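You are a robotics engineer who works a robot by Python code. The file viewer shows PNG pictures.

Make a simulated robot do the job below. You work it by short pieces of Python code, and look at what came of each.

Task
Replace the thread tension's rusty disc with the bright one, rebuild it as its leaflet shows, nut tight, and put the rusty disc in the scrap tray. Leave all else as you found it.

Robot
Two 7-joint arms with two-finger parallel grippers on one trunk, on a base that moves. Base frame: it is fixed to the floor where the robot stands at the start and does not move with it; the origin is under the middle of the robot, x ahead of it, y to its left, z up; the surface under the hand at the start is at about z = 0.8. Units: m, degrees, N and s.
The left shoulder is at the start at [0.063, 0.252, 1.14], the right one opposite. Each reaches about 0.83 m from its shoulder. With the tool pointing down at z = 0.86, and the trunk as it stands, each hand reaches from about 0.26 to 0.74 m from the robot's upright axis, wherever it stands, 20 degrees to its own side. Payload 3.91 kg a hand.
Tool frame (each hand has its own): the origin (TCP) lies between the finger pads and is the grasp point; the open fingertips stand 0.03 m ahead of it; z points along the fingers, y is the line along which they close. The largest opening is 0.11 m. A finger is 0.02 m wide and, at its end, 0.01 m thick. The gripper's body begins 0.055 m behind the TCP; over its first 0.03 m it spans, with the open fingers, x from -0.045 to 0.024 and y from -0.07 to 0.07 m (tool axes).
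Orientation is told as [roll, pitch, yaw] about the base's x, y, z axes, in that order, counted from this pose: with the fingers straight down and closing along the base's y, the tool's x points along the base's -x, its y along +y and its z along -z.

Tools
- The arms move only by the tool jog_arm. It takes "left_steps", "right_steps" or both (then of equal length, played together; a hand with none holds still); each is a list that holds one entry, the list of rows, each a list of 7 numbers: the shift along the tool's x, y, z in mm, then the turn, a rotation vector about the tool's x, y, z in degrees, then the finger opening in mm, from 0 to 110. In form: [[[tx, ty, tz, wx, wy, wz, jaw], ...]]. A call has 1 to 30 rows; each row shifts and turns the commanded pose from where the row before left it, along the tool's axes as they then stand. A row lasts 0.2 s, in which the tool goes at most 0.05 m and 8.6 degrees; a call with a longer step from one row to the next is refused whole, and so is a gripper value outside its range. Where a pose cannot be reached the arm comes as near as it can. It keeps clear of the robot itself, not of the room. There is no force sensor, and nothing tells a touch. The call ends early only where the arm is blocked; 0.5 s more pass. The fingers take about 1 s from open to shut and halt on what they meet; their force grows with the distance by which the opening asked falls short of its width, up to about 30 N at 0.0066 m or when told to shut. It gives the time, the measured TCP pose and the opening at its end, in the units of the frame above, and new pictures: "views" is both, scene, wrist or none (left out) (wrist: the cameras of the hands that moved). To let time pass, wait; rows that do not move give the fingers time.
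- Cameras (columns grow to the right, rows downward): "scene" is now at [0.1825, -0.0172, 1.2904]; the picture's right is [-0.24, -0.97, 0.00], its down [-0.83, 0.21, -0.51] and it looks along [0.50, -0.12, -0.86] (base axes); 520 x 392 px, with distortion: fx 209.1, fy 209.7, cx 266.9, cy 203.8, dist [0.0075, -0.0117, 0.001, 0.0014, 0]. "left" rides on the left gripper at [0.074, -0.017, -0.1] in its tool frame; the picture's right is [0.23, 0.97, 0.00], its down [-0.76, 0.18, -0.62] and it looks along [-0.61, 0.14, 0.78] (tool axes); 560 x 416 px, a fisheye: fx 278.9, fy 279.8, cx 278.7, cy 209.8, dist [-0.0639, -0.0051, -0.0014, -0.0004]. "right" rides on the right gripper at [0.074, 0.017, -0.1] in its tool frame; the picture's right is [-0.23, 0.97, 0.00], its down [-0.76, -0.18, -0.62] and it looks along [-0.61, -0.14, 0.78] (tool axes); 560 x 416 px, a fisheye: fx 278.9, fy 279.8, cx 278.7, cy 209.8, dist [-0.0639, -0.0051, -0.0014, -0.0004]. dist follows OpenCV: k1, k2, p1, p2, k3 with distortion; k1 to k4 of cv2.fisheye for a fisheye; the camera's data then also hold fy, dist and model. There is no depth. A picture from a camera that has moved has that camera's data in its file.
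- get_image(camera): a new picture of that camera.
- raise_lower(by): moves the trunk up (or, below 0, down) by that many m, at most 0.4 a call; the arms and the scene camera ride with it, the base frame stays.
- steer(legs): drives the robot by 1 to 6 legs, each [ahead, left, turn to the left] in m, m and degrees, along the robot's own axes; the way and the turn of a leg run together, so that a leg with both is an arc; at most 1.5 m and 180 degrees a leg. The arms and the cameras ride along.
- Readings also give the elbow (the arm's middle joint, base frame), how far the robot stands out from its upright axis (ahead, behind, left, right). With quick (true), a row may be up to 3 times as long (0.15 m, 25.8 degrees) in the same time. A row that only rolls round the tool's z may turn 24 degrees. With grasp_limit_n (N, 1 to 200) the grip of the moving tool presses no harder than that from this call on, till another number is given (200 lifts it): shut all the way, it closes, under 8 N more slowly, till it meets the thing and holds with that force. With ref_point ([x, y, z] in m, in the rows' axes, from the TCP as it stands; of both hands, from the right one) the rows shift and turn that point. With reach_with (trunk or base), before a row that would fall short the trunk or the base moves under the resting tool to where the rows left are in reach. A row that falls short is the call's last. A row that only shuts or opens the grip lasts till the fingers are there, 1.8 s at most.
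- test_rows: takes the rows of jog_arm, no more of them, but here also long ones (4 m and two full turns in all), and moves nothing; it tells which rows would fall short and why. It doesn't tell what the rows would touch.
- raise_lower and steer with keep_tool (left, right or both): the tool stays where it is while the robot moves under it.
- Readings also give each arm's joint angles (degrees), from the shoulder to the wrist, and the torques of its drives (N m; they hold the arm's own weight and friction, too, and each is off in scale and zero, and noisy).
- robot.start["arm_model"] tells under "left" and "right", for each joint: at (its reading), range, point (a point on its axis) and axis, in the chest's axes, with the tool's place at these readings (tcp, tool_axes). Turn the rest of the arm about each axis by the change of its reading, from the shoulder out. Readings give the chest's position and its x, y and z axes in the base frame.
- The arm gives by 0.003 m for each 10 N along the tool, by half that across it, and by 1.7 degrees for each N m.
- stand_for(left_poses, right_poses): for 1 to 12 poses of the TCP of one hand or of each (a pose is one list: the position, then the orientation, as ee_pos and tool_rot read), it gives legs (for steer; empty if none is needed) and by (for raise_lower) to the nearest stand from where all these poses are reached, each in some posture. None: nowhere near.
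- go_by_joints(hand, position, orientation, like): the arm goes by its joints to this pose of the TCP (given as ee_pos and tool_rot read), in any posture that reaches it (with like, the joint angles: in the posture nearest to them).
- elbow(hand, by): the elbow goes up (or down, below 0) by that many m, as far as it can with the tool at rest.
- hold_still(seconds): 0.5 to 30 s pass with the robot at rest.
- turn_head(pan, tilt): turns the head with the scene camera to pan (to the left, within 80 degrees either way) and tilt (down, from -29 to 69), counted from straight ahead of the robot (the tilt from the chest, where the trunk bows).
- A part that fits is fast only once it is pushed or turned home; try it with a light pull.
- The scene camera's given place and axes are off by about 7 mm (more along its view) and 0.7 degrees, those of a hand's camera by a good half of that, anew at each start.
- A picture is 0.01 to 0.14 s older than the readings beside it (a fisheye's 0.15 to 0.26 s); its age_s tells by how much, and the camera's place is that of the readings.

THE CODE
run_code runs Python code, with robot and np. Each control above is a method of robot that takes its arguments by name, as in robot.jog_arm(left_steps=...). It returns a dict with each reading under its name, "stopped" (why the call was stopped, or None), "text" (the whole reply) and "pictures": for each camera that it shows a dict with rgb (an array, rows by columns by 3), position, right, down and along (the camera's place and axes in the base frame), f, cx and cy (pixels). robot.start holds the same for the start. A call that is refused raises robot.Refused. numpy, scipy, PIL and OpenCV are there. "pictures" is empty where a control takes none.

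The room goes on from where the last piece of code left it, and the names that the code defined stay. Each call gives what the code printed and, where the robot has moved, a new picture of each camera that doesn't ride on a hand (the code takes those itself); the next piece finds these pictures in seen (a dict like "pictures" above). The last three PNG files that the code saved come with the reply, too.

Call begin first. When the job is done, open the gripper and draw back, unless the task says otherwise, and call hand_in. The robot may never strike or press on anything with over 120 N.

Request:
begin()

```text
The code runs in /workdir/runs/start0.
time: 0.0
left_ee_pos: [0.558, 0.2176, 0.9177]
left_tool_rot: [0.0, 0.0, 0.0]
left_opening: 0.11
left_joint angles: [83.3, 28.0, -43.6, 89.6, 57.5, -115.2, 42.1]
left_joint torques: [21.16, 2.1, 7.09, 4.36, -0.11, 0.25, 0.04]
left_elbow: [0.3277, 0.3912, 0.9917]
right_ee_pos: [0.5527, -0.265, 1.0259]
right_tool_rot: [0.1, 0.0, 0.0]
right_opening: 0.1098
right_joint angles: [106.6, 41.0, -62.1, 89.9, -98.0, 111.2, -134.4]
right_joint torques: [19.33, 0.74, 7.74, 0.39, 0.15, 0.03, -0.03]
right_elbow: [0.3284, -0.4495, 1.1053]
trunk travel left (down, up): [-0.403, 0.111]
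robot x, y, heading: [-0.0012, -0.0001, -0.0]
stands out: [0.61, 0.29, 0.47, 0.53]
chest position: [0.0452, -0.0007, 1.1478]
chest axes: [[0.8948, 0.0, -0.4464], [0.0, 1.0, 0.0], [0.4464, 0.0, 0.8948]]
head pan, tilt: [-13.9, 59.2]
at 0 s; pictures: scene
```

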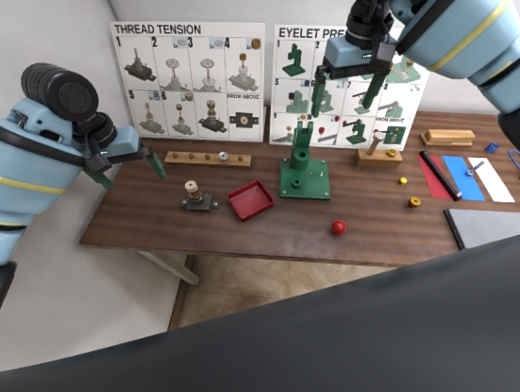

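```python
from PIL import Image
import cv2, json
print(robot.start.keys())
print(robot.start['arm_model'])
def save(p,name,scale=2,crop=None):
    im=Image.fromarray(p['rgb'])
    if crop: im=im.crop(crop)
    im=im.resize((int(im.width*scale),int(im.height*scale)),Image.LANCZOS)
    im.save(name)
for c in ['scene','left','right']:
    r=robot.get_image(camera=c)
    p=r['pictures'][c]
    print({k:v for k,v in p.items() if k!='rgb'})
    save(p,c+'.png',2)
```

```text
dict_keys(['stopped', 'text', 'time', 'left_ee_pos', 'left_tool_rot', 'left_opening', 'left_joint angles', 'left_joint torques', 'left_elbow', 'right_ee_pos', 'right_tool_rot', 'right_opening', 'right_joint angles', 'right_joint torques', 'right_elbow', 'trunk travel left (down, up)', 'robot x, y, heading', 'stands out', 'chest position', 'chest axes', 'head pan, tilt', 'pictures', 'arm_model'])
{'left': {'at': [83.27, 27.95, -43.65, 89.64, 57.5, -115.17, 42.11], 'range': [[-66.0, 170.0], [-23.0, 147.0], [-147.0, 147.0], [2.0, 144.0], [-164.0, 164.0], [-115.0, 115.0], [-172.0, 172.0]], 'point': [[0.02, 0.182, 0.0], [0.02, 0.252, 0.0], [0.1076, 0.2988, -0.0103], [0.3241, 0.3897, -0.014], [0.3908, 0.3442, 0.0496], [0.4768, 0.2175, 0.1916], [0.5013, 0.2175, 0.1424]], 'axis': [[0.0, -1.0, 0.0], [0.1172, 0.0, 0.9931], [-0.8773, -0.4687, 0.1035], [0.2559, -0.6392, -0.7252], [-0.4115, 0.6068, -0.6801], [-0.6002, -0.742, -0.2988], [-0.4457, 0.0001, 0.8952]], 'slides': [False, False, False, False, False, False, False], 'tcp': [0.5615, 0.2175, 0.0216], 'tool_axes': [[-0.8952, -0.0001, -0.4457], [0.0, 1.0, -0.0001], [0.4457, -0.0001, -0.8952]]}, 'right': {'at': [106.64, 40.95, -62.08, 89.92, -98.05, 111.19, -134.38], 'range': [[-66.0, 170.0], [-23.0, 147.0], [-147.0, 147.0], [2.0, 144.0], [-164.0, 164.0], [-115.0, 115.0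], [-172.0, 172.0]], 'point': [[0.02, -0.182, 0.0], [0.02, -0.252, 0.0], [0.0922, -0.3174, 0.0216], [0.2734, -0.4501, 0.0904], [0.3366, -0.4043, 0.1573], [0.4247, -0.2651, 0.2858], [0.4493, -0.2651, 0.2366]], 'axis': [[0.0, -1.0, 0.0], [0.2864, 0.0, -0.9581], [0.7236, -0.6554, 0.2163], [-0.5471, -0.3537, 0.7586], [0.4217, 0.6664, 0.6148], [-0.6393, 0.6994, -0.3196], [0.447, -0.0001, -0.8945]], 'slides': [False, False, False, False, False, False, False], 'tcp': [0.5096, -0.2651, 0.1158], 'tool_axes': [[-0.8945, 0.0, -0.447], [0.0001, 1.0, -0.0001], [0.447, -0.0001, -0.8945]]}}
{'position': array([ 0.1825, -0.0172,  1.2904]), 'right': array([-0.2402, -0.9707,  0.    ]), 'down': array([-0.8336,  0.2062, -0.5124]), 'along': array([ 0.4974, -0.1231, -0.8587]), 'f': 209.1, 'cx': 266.9, 'cy': 203.8, 'fy': 209.7, 'dist': array([ 0.0075, -0.0117,  0.001 ,  0.0014,  0.    ]), 'model': 'radial', 'age_s': 0.044}
{'position': array([0.4836, 0.2001, 1.019 ]), 'right': array([-2.261e-01,  9.741e-01, -6.000e-04]), 'down': array([0.7622, 0.1773, 0.6226]), 'along': array([ 0.6066,  0.1403, -0.7825]), 'f': 278.9, 'cx': 278.7, 'cy': 209.8, 'fy': 279.8, 'dist': array([-0.0639, -0.0051, -0.0014, -0.0004]), 'model': 'fisheye', 'age_s': 0.21}
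{'position': array([ 0.4788, -0.2477,  1.1242]), 'right': array([ 2.275e-01,  9.737e-01, -2.000e-04]), 'down': array([ 0.7615, -0.1778,  0.6233]), 'along': array([ 0.607 , -0.142 , -0.7819]), 'f': 278.9, 'cx': 278.7, 'cy': 209.8, 'fy': 279.8, 'dist': array([-0.0639, -0.0051, -0.0014, -0.0004]), 'model': 'fisheye', 'age_s': 0.183}
at 0 s; pictures: scene.png, left.png, right.png
```

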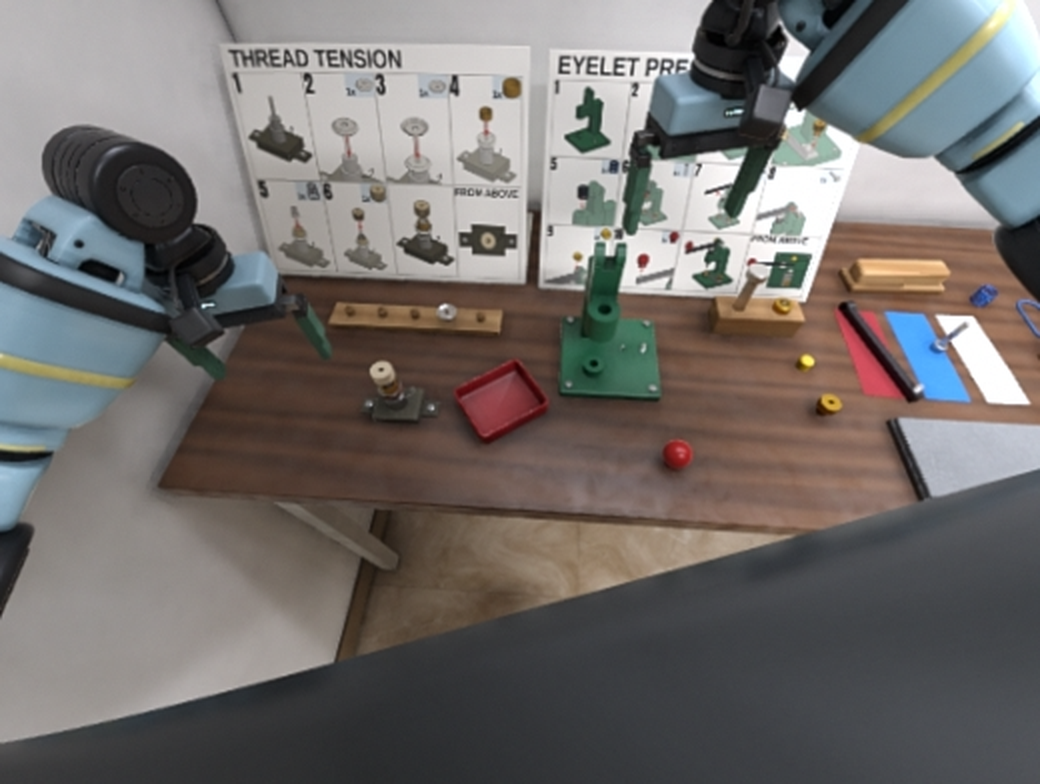

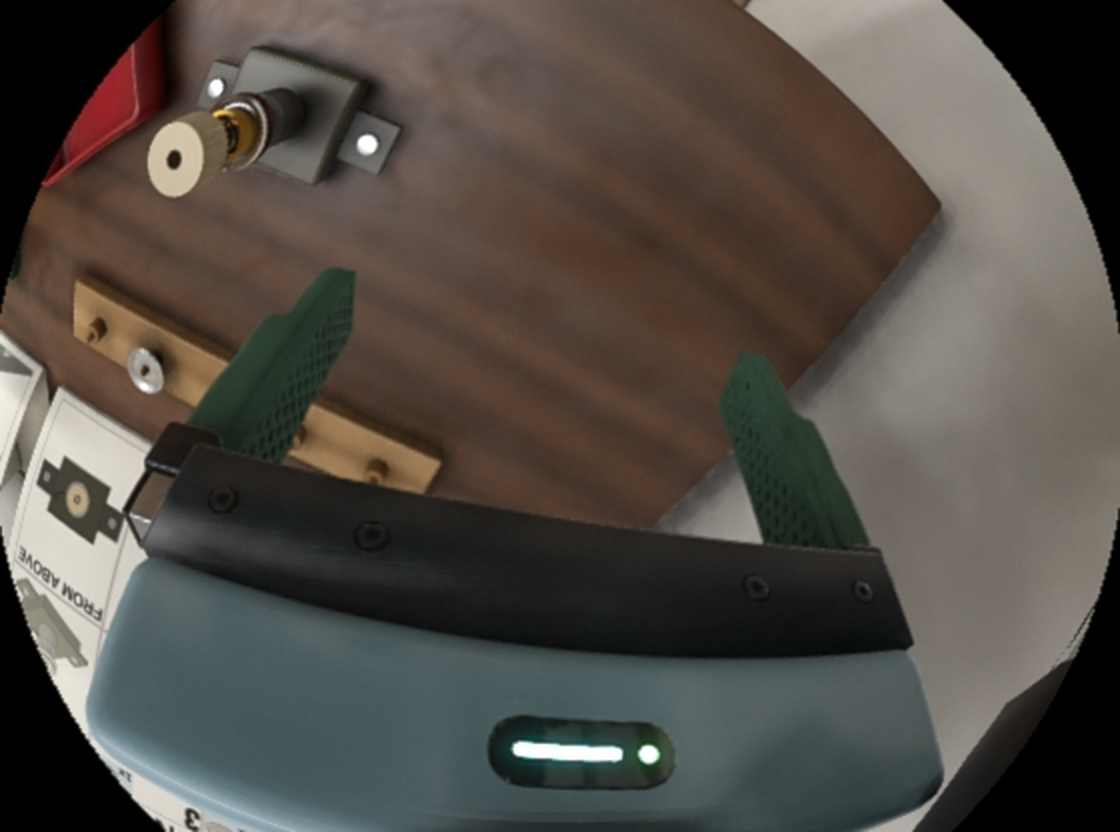

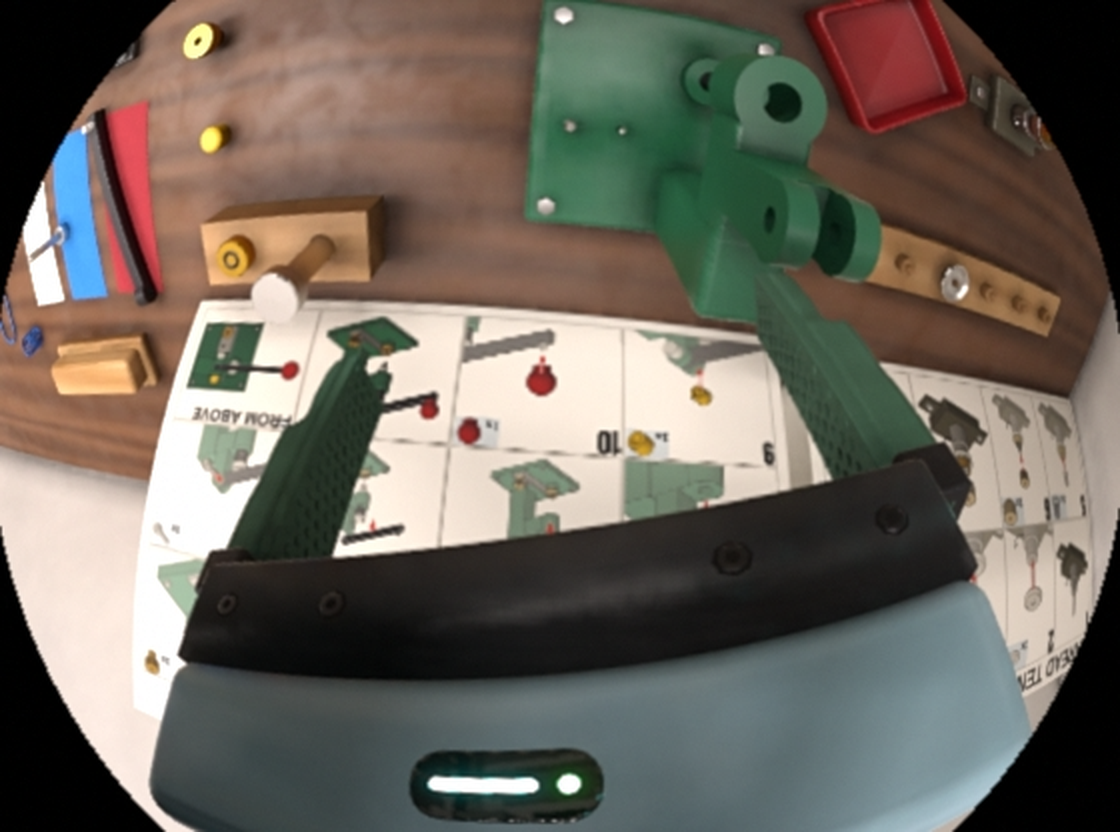

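```python
from scipy.spatial.transform import Rotation as Rot
R0=np.diag([-1.,1,-1])
def rpy2R(rpy): return Rot.from_euler('xyz',rpy,degrees=True).as_matrix()@R0
def R2rpy(R): return Rot.from_matrix(R@R0.T).as_euler('xyz',degrees=True)
def ray(p,u,v):
    K=np.array([[p['f'],0,p['cx']],[0,p['fy'],p['cy']],[0,0,1.]])
    pt=np.array([[[u,v]]],float)
    if p['model']=='fisheye': n=cv2.fisheye.undistortPoints(pt,K,np.array(p['dist'],float).reshape(4,1))[0,0]
    else: n=cv2.undistortPoints(pt,K,np.array(p['dist'],float))[0,0]
    d=n[0]*np.array(p['right'])+n[1]*np.array(p['down'])+np.array(p['along'])
    return np.array(p['position']),d/np.linalg.norm(d)
def onz(p,u,v,z):
    o,d=ray(p,u,v); return o+d*(z-o[2])/d[2]
def proj(p,X):
    X=np.atleast_2d(np.array(X,float))-np.array(p['position'])
    c=np.stack([X@p['right'],X@p['down'],X@p['along']],1)
    K=np.array([[p['f'],0,p['cx']],[0,p['fy'],p['cy']],[0,0,1.]])
    if p['model']=='fisheye':
        r=np.hypot(c[:,0],c[:,1]); th=np.arctan2(r,c[:,2]); k=p['dist']
        td=th*(1+k[0]*th**2+k[1]*th**4+k[2]*th**6+k[3]*th**8)
        s=td/np.maximum(r,1e-12)
        return np.stack([p['f']*c[:,0]*s+p['cx'],p['fy']*c[:,1]*s+p['cy']],1)
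    return cv2.projectPoints(c.reshape(-1,1,3),np.zeros(3),np.zeros(3),K,np.array(p['dist'],float))[0].reshape(-1,2)
def tri(obs):
    A=np.zeros((3,3));b=np.zeros(3)
    rs=[ray(*o) for o in obs]
    for o,d in rs:
        M=np.eye(3)-np.outer(d,d);A+=M;b+=M@o
    X=np.linalg.solve(A,b)
    return X,[round(1000*np.linalg.norm(np.cross(X-o,d)),2) for o,d in rs]
def pic(c): return robot.get_image(camera=c)['pictures'][c]
S0=pic('scene');L0=pic('left');Rr0=pic('right')
save(S0,'a.png',6,(105,15,275,150))
save(S0,'b.png',7,(155,140,285,230))
save(L0,'c.png',6,(50,0,220,120))
print(tri([(S0,191.5,186),(L0,87,79.5)]))
print(tri([(S0,223.5,156),(L0,72.5,185),(Rr0,477.5,141.5)]))
print(tri([(S0,215.5,203.8),(L0,108,44)]))
print(tri([(S0,184.5,203),(L0,183.5,72)]))
```

```text
(array([0.51919355, 0.08888256, 0.87532833]), [np.float64(2.69), np.float64(2.69)])
(array([0.65363798, 0.00632131, 0.8209335 ]), [np.float64(4.66), np.float64(1.7), np.float64(3.48)])
(array([0.50595343, 0.04886687, 0.79410249]), [np.float64(1.74), np.float64(1.74)])
(array([0.53175841, 0.13193147, 0.79222259]), [np.float64(3.04), np.float64(3.04)])
at 0 s; pictures: a.png, b.png, c.png
```

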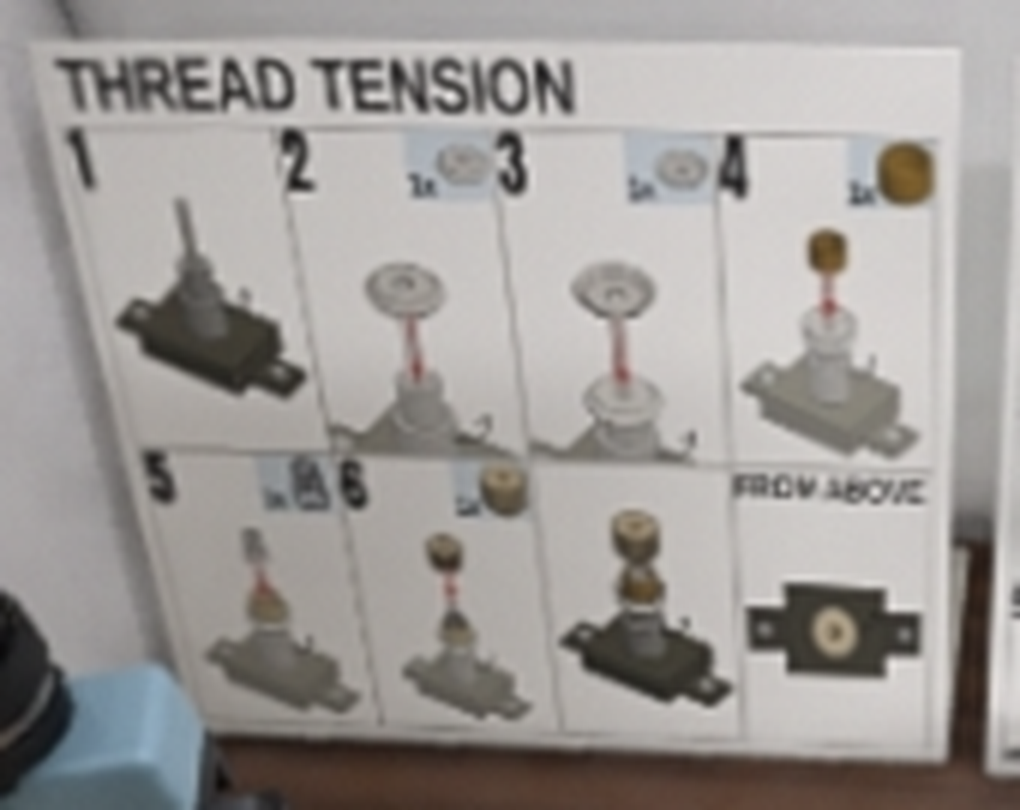

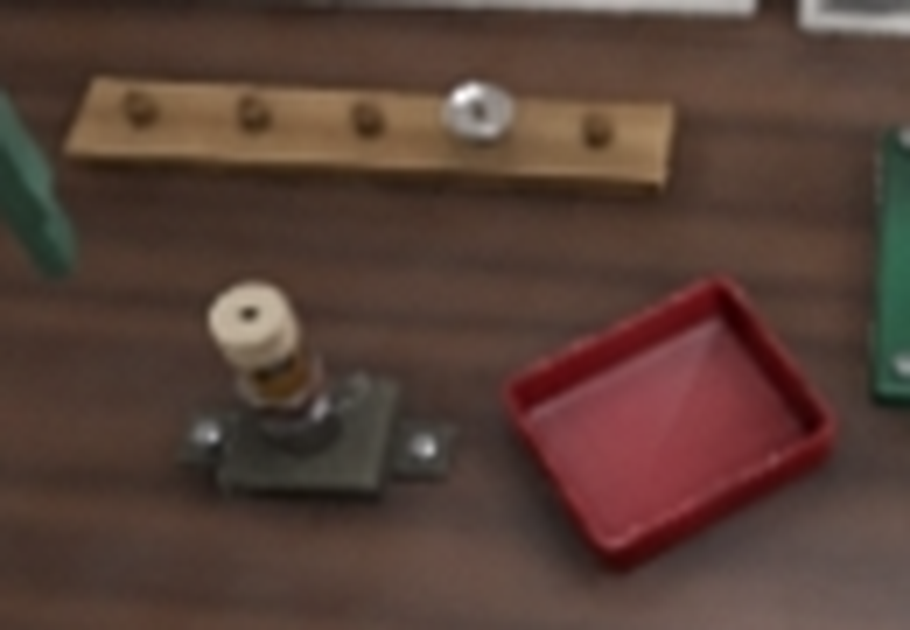

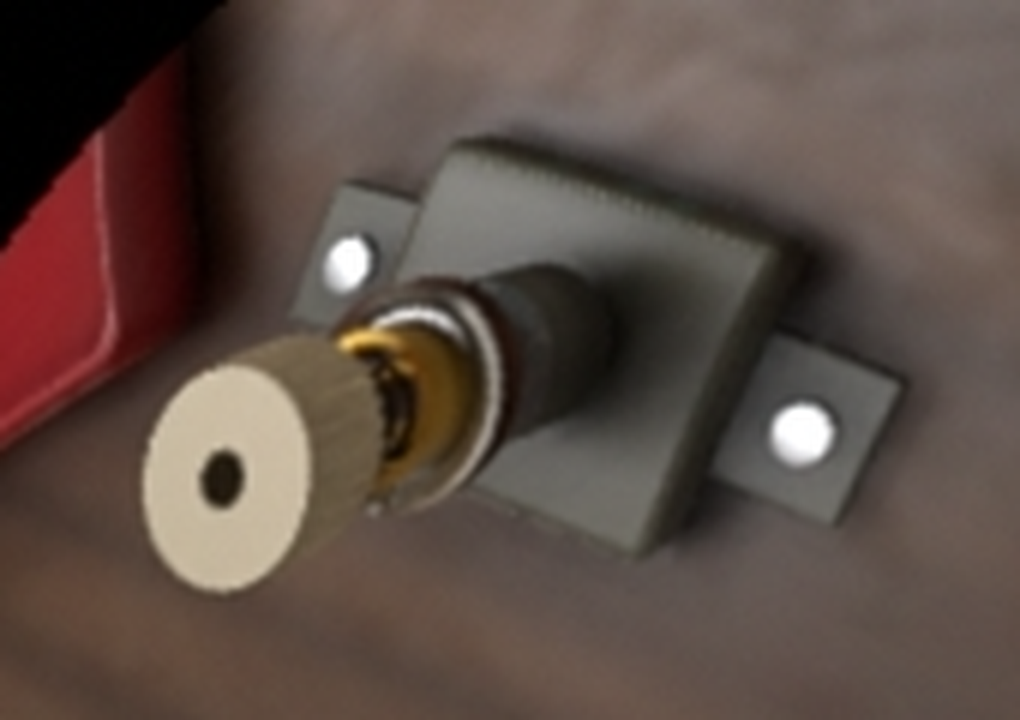

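```python
for uv in [(138,137),(263,142),(166,162),(251,165.5),(80,243),(251,200)]:
    print(uv,onz(S0,*uv,0.79).round(3))
print('leaflet BR',tri([(S0,263,142),(L0,30,194)]))
print('press top',tri([(S0,302,154),(Rr0,391,49)]))
print('from above',tri([(S0,244.3,120),(L0,38.5,249.5)]))
print('step3',tri([(S0,207.3,63.5),(Rr0,517,298)]))
ST={'left':None,'right':None}
last=robot.start
JAW={'left':110.,'right':110.}
def pose(h,r=None):
    r=r or last
    return np.array(r[h+'_ee_pos'],float),rpy2R(r[h+'_tool_rot'])
CMD={h:pose(h) for h in ['left','right']}
def rows_to(p0,Ra,p1,Rb,jaw,step=0.03,astep=7.,n=None):
    rv=Rot.from_matrix(Ra.T@Rb).as_rotvec()
    n=n or max(1,int(np.ceil(max(np.linalg.norm(p1-p0)/step,np.degrees(np.linalg.norm(rv))/astep)-1e-9)))
    rows=[];Rc=Ra.copy()
    for i in range(n):
        t=Rc.T@((p1-p0)/n)*1000
        rows.append([*map(float,t),*map(float,np.degrees(rv/n)),float(jaw)])
        Rc=Rc@Rot.from_rotvec(rv/n).as_matrix()
    return rows
def show(h,r=None):
    r=r or last
    print(h,'t',r['time'],r[h+'_ee_pos'],r[h+'_tool_rot'],'open',r[h+'_opening'],'q',r[h+'_joint angles'],'stop',r['stopped'])
def run(h,rows,**kw):
    global last
    for i in range(0,len(rows),30):
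        last=robot.jog_arm(**{h+'_steps':[rows[i:i+30]]},**kw)
        if last['stopped']:
            print('STOPPED',last['stopped']);break
    JAW[h]=rows[-1][6]
    return last
def move(h,p=None,rpy=None,jaw=None,step=0.03,astep=7.,R=None,quiet=False,fromcmd=False,**kw):
    p0,Ra=CMD[h] if fromcmd else pose(h)
    p1=p0 if p is None else np.array(p,float)
    Rb=R if R is not None else (Ra if rpy is None else rpy2R(rpy))
    jaw=JAW[h] if jaw is None else jaw
    r=run(h,rows_to(p0,Ra,p1,Rb,jaw,step,astep),**kw)
    CMD[h]=(p1,Rb)
    if not quiet: show(h)
    return r
def test(h,p,rpy=None,R=None):
    p0,Ra=pose(h)
    rows=rows_to(p0,Ra,np.array(p,float),R if R is not None else rpy2R(rpy),JAW[h])
    r=robot.test_rows(**{h+'_steps':[rows]})
    print(r['text'])
test('left',[0.60,0.12,1.0],[0,-55,0])
```

```text
(138, 137) [0.839 0.279 0.79 ]
(263, 142) [ 0.711 -0.134  0.79 ]
(166, 162) [0.699 0.184 0.79 ]
(251, 165.5) [ 0.619 -0.074  0.79 ]
(80, 243) [0.475 0.396 0.79 ]
(251, 200) [ 0.495 -0.048  0.79 ]
leaflet BR (array([ 0.7115919 , -0.13411303,  0.79294371]), [np.float64(2.4), np.float64(2.4)])
press top (array([ 0.50157788, -0.17657434,  0.93565049]), [np.float64(3.77), np.float64(3.77)])
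from above (array([ 0.7583565 , -0.08448705,  0.85205921]), [np.float64(0.9), np.float64(0.9)])
step3 (array([ 0.75965882, -0.00870745,  1.02561324]), [np.float64(0.51), np.float64(0.51)])
every row is in reach
at 0 s; pictures: scene
```

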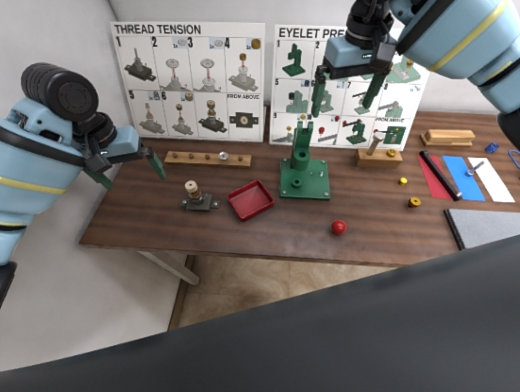

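```python
move('left',[0.558,0.2176,1.03])
test('left',[0.67,0.10,1.04],[0,-65,-17])
move('left',[0.67,0.10,1.04],[0,-65,-17])
def rect(p,target,fov=40,size=900,up=(0,0,1)):
    # virtual pinhole view toward target
    o=np.array(p['position']);z=np.array(target,float)-o;z/=np.linalg.norm(z)
    x=np.cross(z,np.array(up,float));x/=np.linalg.norm(x);y=np.cross(z,x)
    f=size/2/np.tan(np.radians(fov/2))
    uu,vv=np.meshgrid(np.arange(size)-size/2,np.arange(size)-size/2)
    D=z+uu[...,None]/f*x+vv[...,None]/f*y
    m=proj(p,o+D.reshape(-1,3)).reshape(size,size,2).astype(np.float32)
    im=cv2.remap(p['rgb'],m[...,0],m[...,1],cv2.INTER_CUBIC)
    return dict(rgb=im,position=o,right=x,down=y,along=z,f=f,fy=f,cx=size/2,cy=size/2,dist=np.zeros(5),model='radial')
L1=pic('left');save(L1,'left.png',2)
save(rect(L1,[0.80,0.06,0.98],70),'a.png',1)
```

```text
STOPPED stopped in row 2 (left hand): the arm was blocked; the commanded pose is now the measured one
left t 0.8 [0.5579, 0.2159, 0.9263] [0.0, 0.0, 0.0] open 0.11 q [85.2, 28.7, -45.2, 89.9, 59.7, -115.1, 43.3] stop stopped in row 2 (left hand): the arm was blocked; the commanded pose is now the measured one
every row is in reach
STOPPED stopped in row 2 (left hand): the arm was blocked; the commanded pose is now the measured one
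left t 1.6 [0.5579, 0.2114, 0.9274] [-0.3, -1.4, -0.7] open 0.11 q [85.5, 28.9, -46.1, 90.6, 59.7, -113.6, 43.5] stop stopped in row 2 (left hand): the arm was blocked; the commanded pose is now the measured one
at 2 s; pictures: scene, left.png, a.png
```

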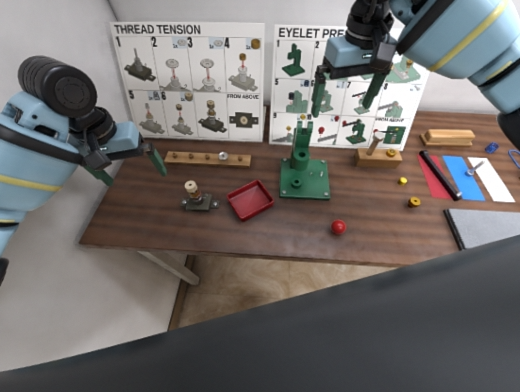

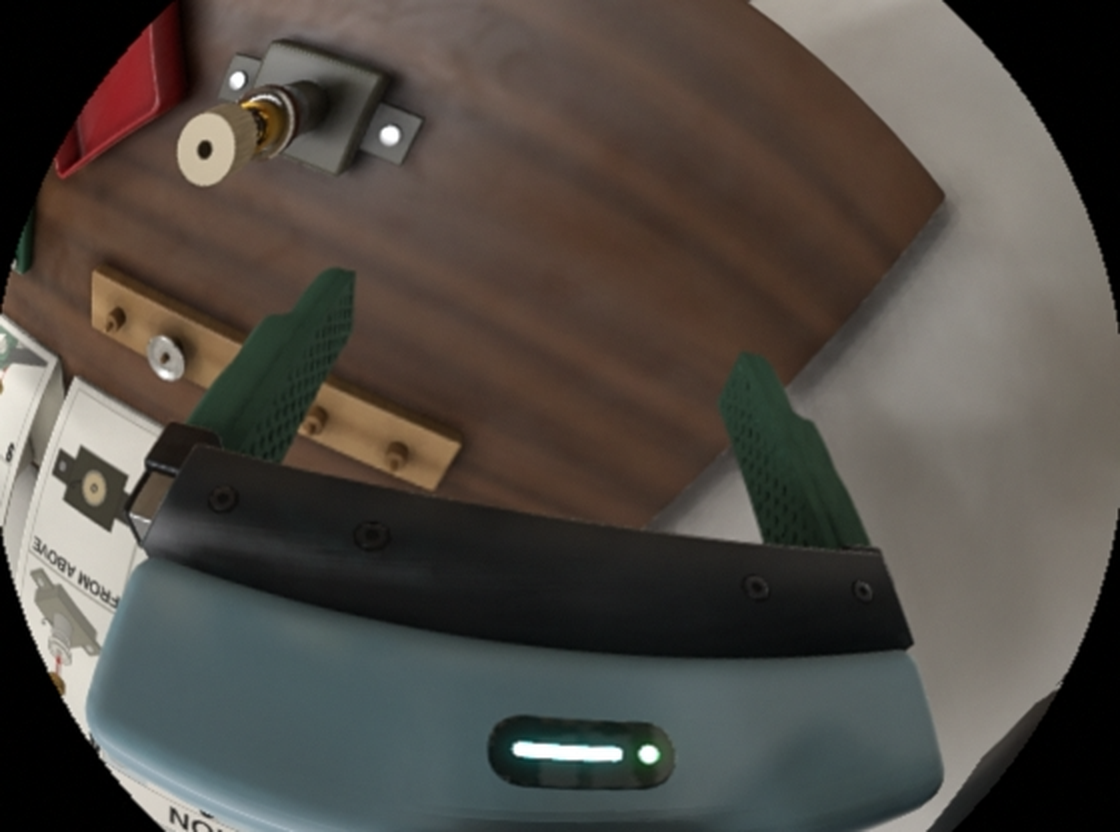

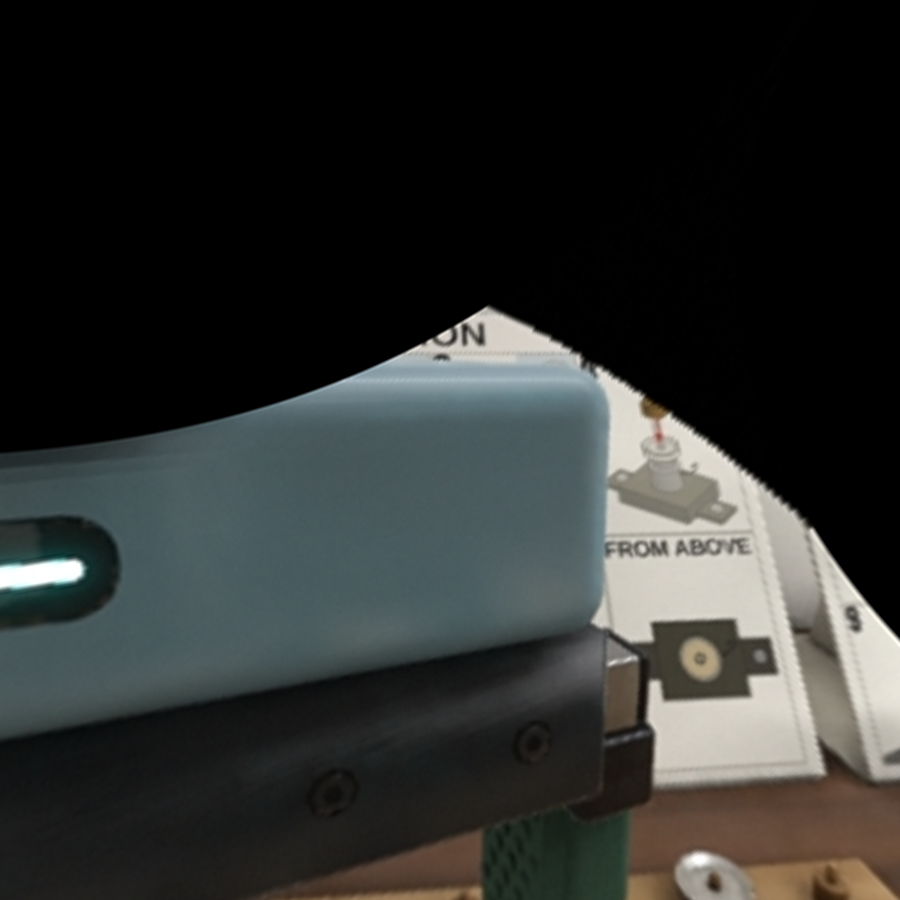

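```python
print(last['text'])
r=robot.turn_head(pan=60,tilt=45)
print(r['text'])
S1=r['pictures']['scene'];save(S1,'a.png',2)
```

```text
time: 1.6
left_ee_pos: [0.5579, 0.2114, 0.9274]
left_tool_rot: [-0.3, -1.4, -0.7]
left_opening: 0.11
left_joint angles: [85.5, 28.9, -46.1, 90.6, 59.7, -113.6, 43.5]
left_joint torques: [20.81, 2.98, 7.85, 4.43, -0.08, 0.27, 0.02]
left_elbow: [0.3336, 0.3896, 1.0001]
right_ee_pos: [0.5532, -0.2662, 1.0252]
right_tool_rot: [0.1, -0.1, 0.0]
right_opening: 0.1098
right_joint angles: [106.7, 41.0, -62.1, 89.9, -98.0, 111.2, -134.4]
right_joint torques: [19.23, 0.62, 7.68, 0.56, 0.15, 0.06, -0.01]
right_elbow: [0.3284, -0.4495, 1.1053]
left joints allow a turn about the tool's z of: [220.0, -130.0]
trunk travel left (down, up): [-0.402, 0.112]
robot x, y, heading: [-0.0012, -0.0001, -0.0]
stands out: [0.608, 0.29, 0.474, 0.53]
chest position: [0.045, -0.0011, 1.1479]
chest axes: [[0.8948, 0.0003, -0.4464], [0.0, 1.0, 0.0008], [0.4464, -0.0007, 0.8948]]
head pan, tilt: [-13.9, 59.2]
stopped in row 2 (left hand): the arm was blocked; the commanded pose is now the measured one
time: 3.5
left_ee_pos: [0.5579, 0.2114, 0.9275]
left_tool_rot: [-0.3, -1.4, -0.7]
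left_opening: 0.11
left_joint angles: [85.5, 28.9, -46.1, 90.6, 59.7, -113.6, 43.5]
left_joint torques: [20.71, 2.94, 7.51, 4.09, -0.09, 0.28, 0.01]
left_elbow: [0.3336, 0.3896, 1.0001]
right_ee_pos: [0.5533, -0.2662, 1.0253]
right_tool_rot: [0.1, -0.1, 0.0]
right_opening: 0.1098
right_joint angles: [106.7, 40.9, -62.1, 89.9, -98.0, 111.2, -134.4]
right_joint torques: [19.43, 0.86, 7.79, 0.55, 0.15, 0.01, -0.01]
right_elbow: [0.3284, -0.4495, 1.1053]
trunk travel left (down, up): [-0.402, 0.112]
robot x, y, heading: [-0.0012, -0.0001, -0.0]
stands out: [0.608, 0.29, 0.474, 0.53]
chest position: [0.0451, -0.0011, 1.1479]
chest axes: [[0.8948, 0.0003, -0.4465], [0.0, 1.0, 0.0008], [0.4465, -0.0007, 0.8948]]
head pan, tilt: [59.9, 45.0]
at 3 s; pictures: scene, a.png
```

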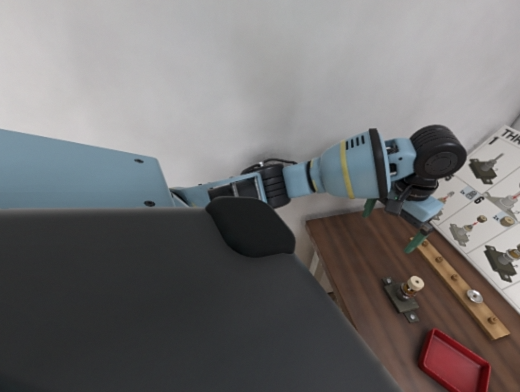

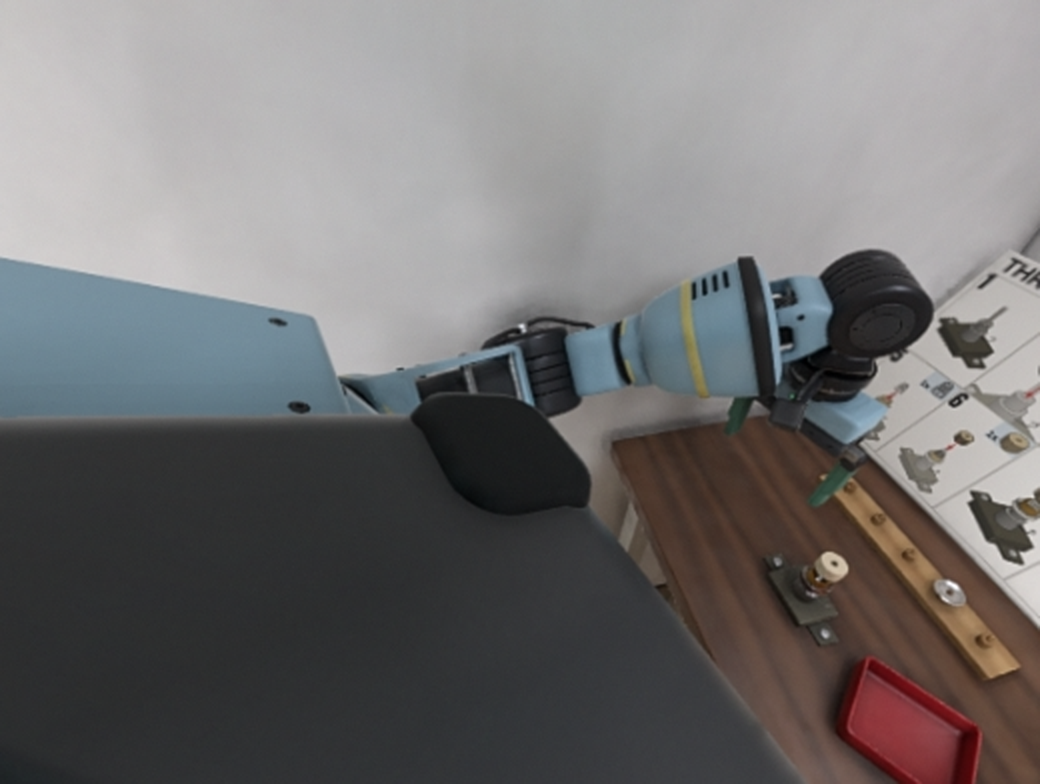

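```python
class Stop(Exception): pass
def run(h,rows,**kw):
    global last
    for i in range(0,len(rows),30):
        last=robot.jog_arm(**{h+'_steps':[rows[i:i+30]]},**kw)
        if last['stopped']:
            show(h); CMD[h]=pose(h); JAW[h]=rows[-1][6]
            raise Stop(last['stopped'])
    JAW[h]=rows[-1][6]
    return last
last=robot.steer(legs=[[-0.015,-0.05,0]])
print(last['text'])
```

```text
time: 4.9
left_ee_pos: [0.5438, 0.1612, 0.9269]
left_tool_rot: [-0.3, -1.4, -0.7]
left_opening: 0.11
left_joint angles: [85.5, 28.9, -46.1, 90.6, 59.8, -113.6, 43.5]
left_joint torques: [21.06, 1.95, 7.54, 4.21, -0.15, 0.22, 0.02]
left_elbow: [0.3197, 0.3424, 1.0022]
right_ee_pos: [0.5379, -0.315, 1.024]
right_tool_rot: [0.1, 0.0, 0.0]
right_opening: 0.1098
right_joint angles: [106.7, 40.9, -62.1, 89.9, -98.0, 111.2, -134.4]
right_joint torques: [19.4, 1.1, 7.79, 0.56, 0.15, -0.03, -0.03]
right_elbow: [0.3151, -0.5001, 1.1065]
trunk travel left (down, up): [-0.403, 0.112]
robot x, y, heading: [-0.0109, -0.0463, 0.0]
stands out: [0.608, 0.29, 0.474, 0.53]
chest position: [0.0314, -0.0512, 1.1487]
chest axes: [[0.8947, 0.0003, -0.4467], [-0.0001, 1.0, 0.0005], [0.4467, -0.0004, 0.8947]]
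head pan, tilt: [59.9, 45.0]
at 5 s; pictures: scene
```

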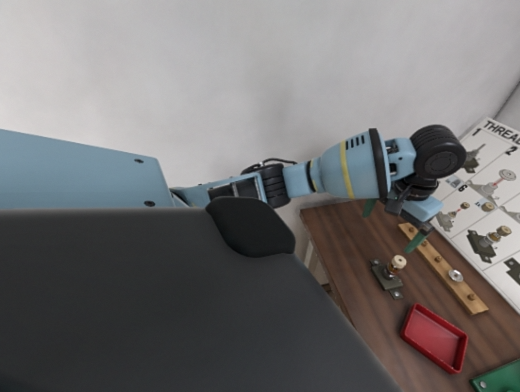

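```python
p,_=pose('left')
move('left',p+[0.01,0,0.06],[0,-12,0],step=0.02)
print(last['left_elbow'],last['stands out'])
last=robot.steer(legs=[[0,0,-17]])
print(last['text'])
last=robot.turn_head(pan=20,tilt=55)
S2=last['pictures']['scene'];save(S2,'a.png',2)
```

```text
left t 6.2 [0.5548, 0.163, 0.9853] [-0.1, -11.8, 0.1] open 0.11 q [97.8, 36.1, -57.9, 96.7, 66.8, -104.6, 50.8] stop None
[0.3208, 0.377, 1.063] [0.605, 0.29, 0.507, 0.529]
time: 7.6
left_ee_pos: [0.5941, -0.0116, 0.9859]
left_tool_rot: [-0.1, -11.6, -16.8]
left_opening: 0.11
left_joint angles: [97.7, 36.0, -57.8, 96.7, 66.7, -104.6, 50.8]
left_joint torques: [20.72, 2.07, 8.73, 2.7, -0.21, 0.43, 0.01]
left_elbow: [0.4324, 0.2596, 1.0635]
right_ee_pos: [0.4383, -0.4637, 1.0245]
right_tool_rot: [0.0, 0.0, -16.8]
right_opening: 0.1098
right_joint angles: [106.5, 41.0, -62.1, 89.9, -98.1, 111.1, -134.4]
right_joint torques: [19.73, 0.52, 7.6, 0.27, 0.06, 0.11, -0.01]
right_elbow: [0.1701, -0.5737, 1.1115]
trunk travel left (down, up): [-0.403, 0.111]
robot x, y, heading: [-0.0157, -0.0534, -16.9]
stands out: [0.605, 0.29, 0.507, 0.529]
chest position: [0.029, -0.0628, 1.1488]
chest axes: [[0.8568, -0.2598, -0.4455], [0.29, 0.957, -0.0003], [0.4264, -0.1289, 0.8953]]
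head pan, tilt: [59.9, 45.0]
at 9 s; pictures: scene, a.png
```

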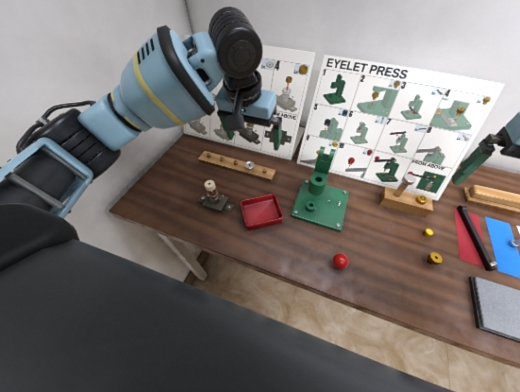

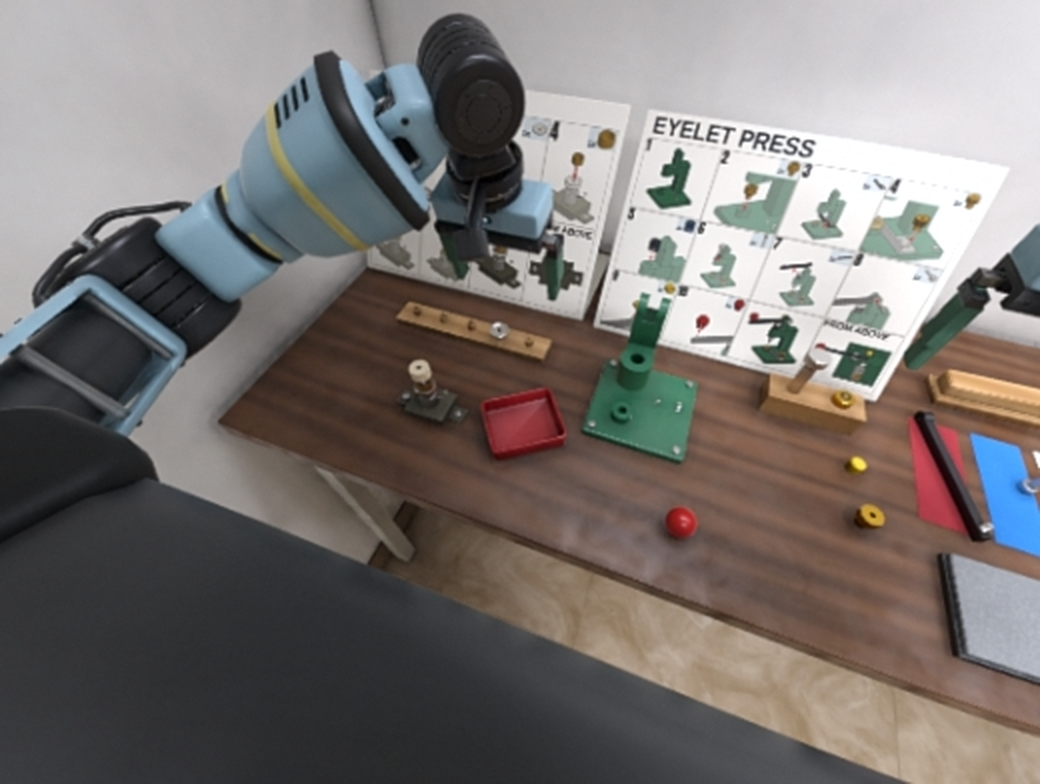

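```python
U=np.array([np.cos(np.radians(17)),-np.sin(np.radians(17)),0]);V=np.array([np.sin(np.radians(17)),np.cos(np.radians(17)),0]);Z=np.array([0,0,1.])
def T(u,v,z): return u*U+v*V+z*Z
def uvz(p): p=np.array(p); return np.array([p@U,p@V,p[2]])
def show(h,r=None):
    r=r or last
    print(h,'t',r['time'],r[h+'_ee_pos'],'uvz',uvz(r[h+'_ee_pos']).round(4),r[h+'_tool_rot'],'open',r[h+'_opening'],'q',r[h+'_joint angles'],'elb',uvz(r[h+'_elbow']).round(3),'stop',r['stopped'])
move('left',T(0.60,0.22,1.02),[0,-50,-17],step=0.02)
move('left',T(0.62,0.26,1.04),[0,-70,-17],step=0.02)
L1=pic('left');save(L1,'left.png',2)
save(rect(L1,[0.80,0.06,0.98],70),'a.png',1)
```

```text
left t 10.7 [0.639, 0.0323, 1.0221] uvz [0.6016 0.2177 1.0221] [-0.1, -50.1, -16.8] open 0.11 q [88.5, 51.7, -54.4, 115.8, 38.8, -79.0, 54.1] elb [0.272 0.447 1.048] stop None
left t 11.7 [0.6679, 0.0692, 1.0381] uvz [0.6185 0.2615 1.0381] [0.6, -70.0, -17.8] open 0.11 q [80.4, 59.7, -52.5, 117.7, 19.4, -59.3, 60.9] elb [0.225 0.478 1.044] stop None
at 12 s; pictures: scene, left.png, a.png
```

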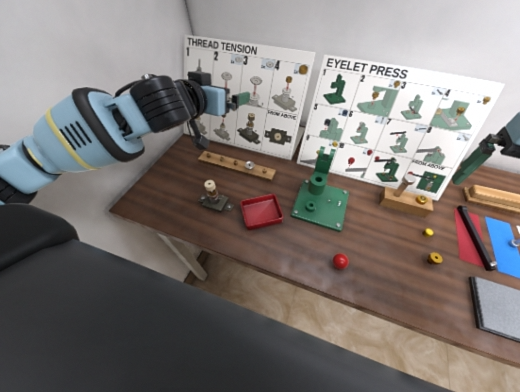

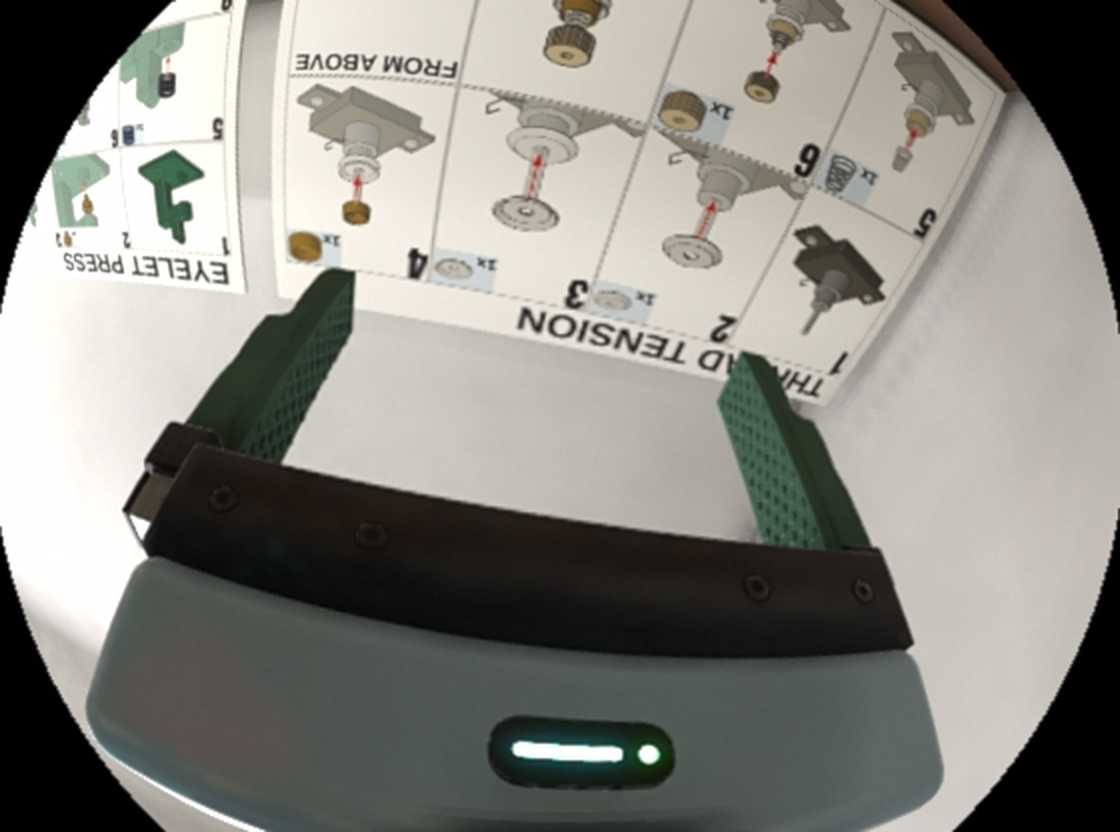

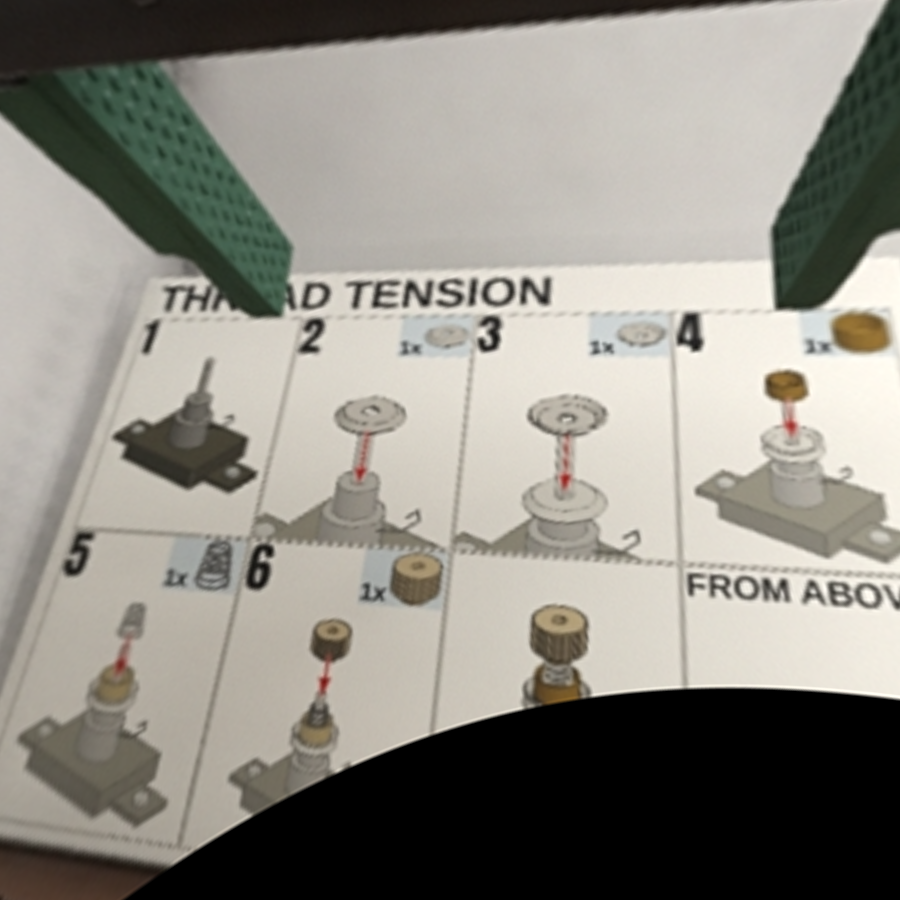

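```python
X3,e=tri([(S0,207.3,63.5),(L1,262.5,106.3)]);print(X3,uvz(X3),e)
X2,e=tri([(S0,172.5,63),(L1,346,125)]);print(X2,uvz(X2),e)
print(last['left_joint torques'])
last=robot.steer(legs=[[0,-0.06,0]])
show('left')
last=robot.elbow(hand='left',by=-0.05)
show('left')
```

```text
[ 0.84769943 -0.00439739  0.98867473] [0.81194467 0.24363808 0.98867473] [np.float64(4.02), np.float64(4.02)]
[0.86965029 0.09008883 0.98927249] [0.80531129 0.34041352 0.98927249] [np.float64(2.57), np.float64(2.57)]
[15.89, 6.04, 9.22, 2.75, -0.88, 0.68, 0.08]
left t 13.2 [0.6494, 0.0105, 1.0393] uvz [0.618  0.1999 1.0393] [0.7, -70.0, -17.8] open 0.11 q [80.4, 59.6, -52.6, 117.7, 19.4, -59.4, 60.9] elb [0.227 0.414 1.046] stop None
left t 14.2 [0.6502, 0.0107, 1.037] uvz [0.6187 0.2003 1.037 ] [0.6, -69.7, -17.7] open 0.11 q [68.2, 52.5, -35.5, 117.7, 19.5, -63.0, 49.4] elb [0.225 0.394 0.992] stop None
at 14 s; pictures: scene
```

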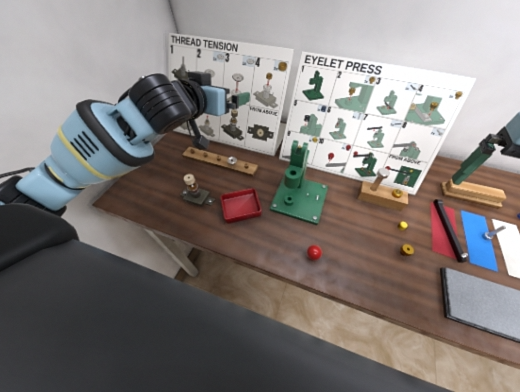

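```python
move('left',T(0.73,0.28,1.02),[0,-65,-17],step=0.02)
L2=pic('left')
save(rect(L2,T(0.808,0.29,0.975),55,1000),'a.png',1)
move('left',T(0.69,0.29,0.94),[0,-55,-17],step=0.02)
L3=pic('left')
save(rect(L3,T(0.77,0.30,0.86),85,1100),'b.png',1)
```

```text
left t 16.1 [0.7792, 0.0515, 1.0234] uvz [0.7301 0.2771 1.0234] [0.2, -65.2, -17.4] open 0.11 q [80.7, 46.2, -38.8, 84.7, 34.8, -49.0, 28.6] elb [0.274 0.369 1.013] stop None
left t 17.6 [0.7452, 0.0781, 0.9394] uvz [0.6898 0.2926 0.9394] [-0.6, -55.2, -16.4] open 0.11 q [73.4, 50.9, -40.7, 87.8, 39.2, -50.6, 29.7] elb [0.243 0.387 1.003] stop None
at 18 s; pictures: scene, a.png, b.png
```

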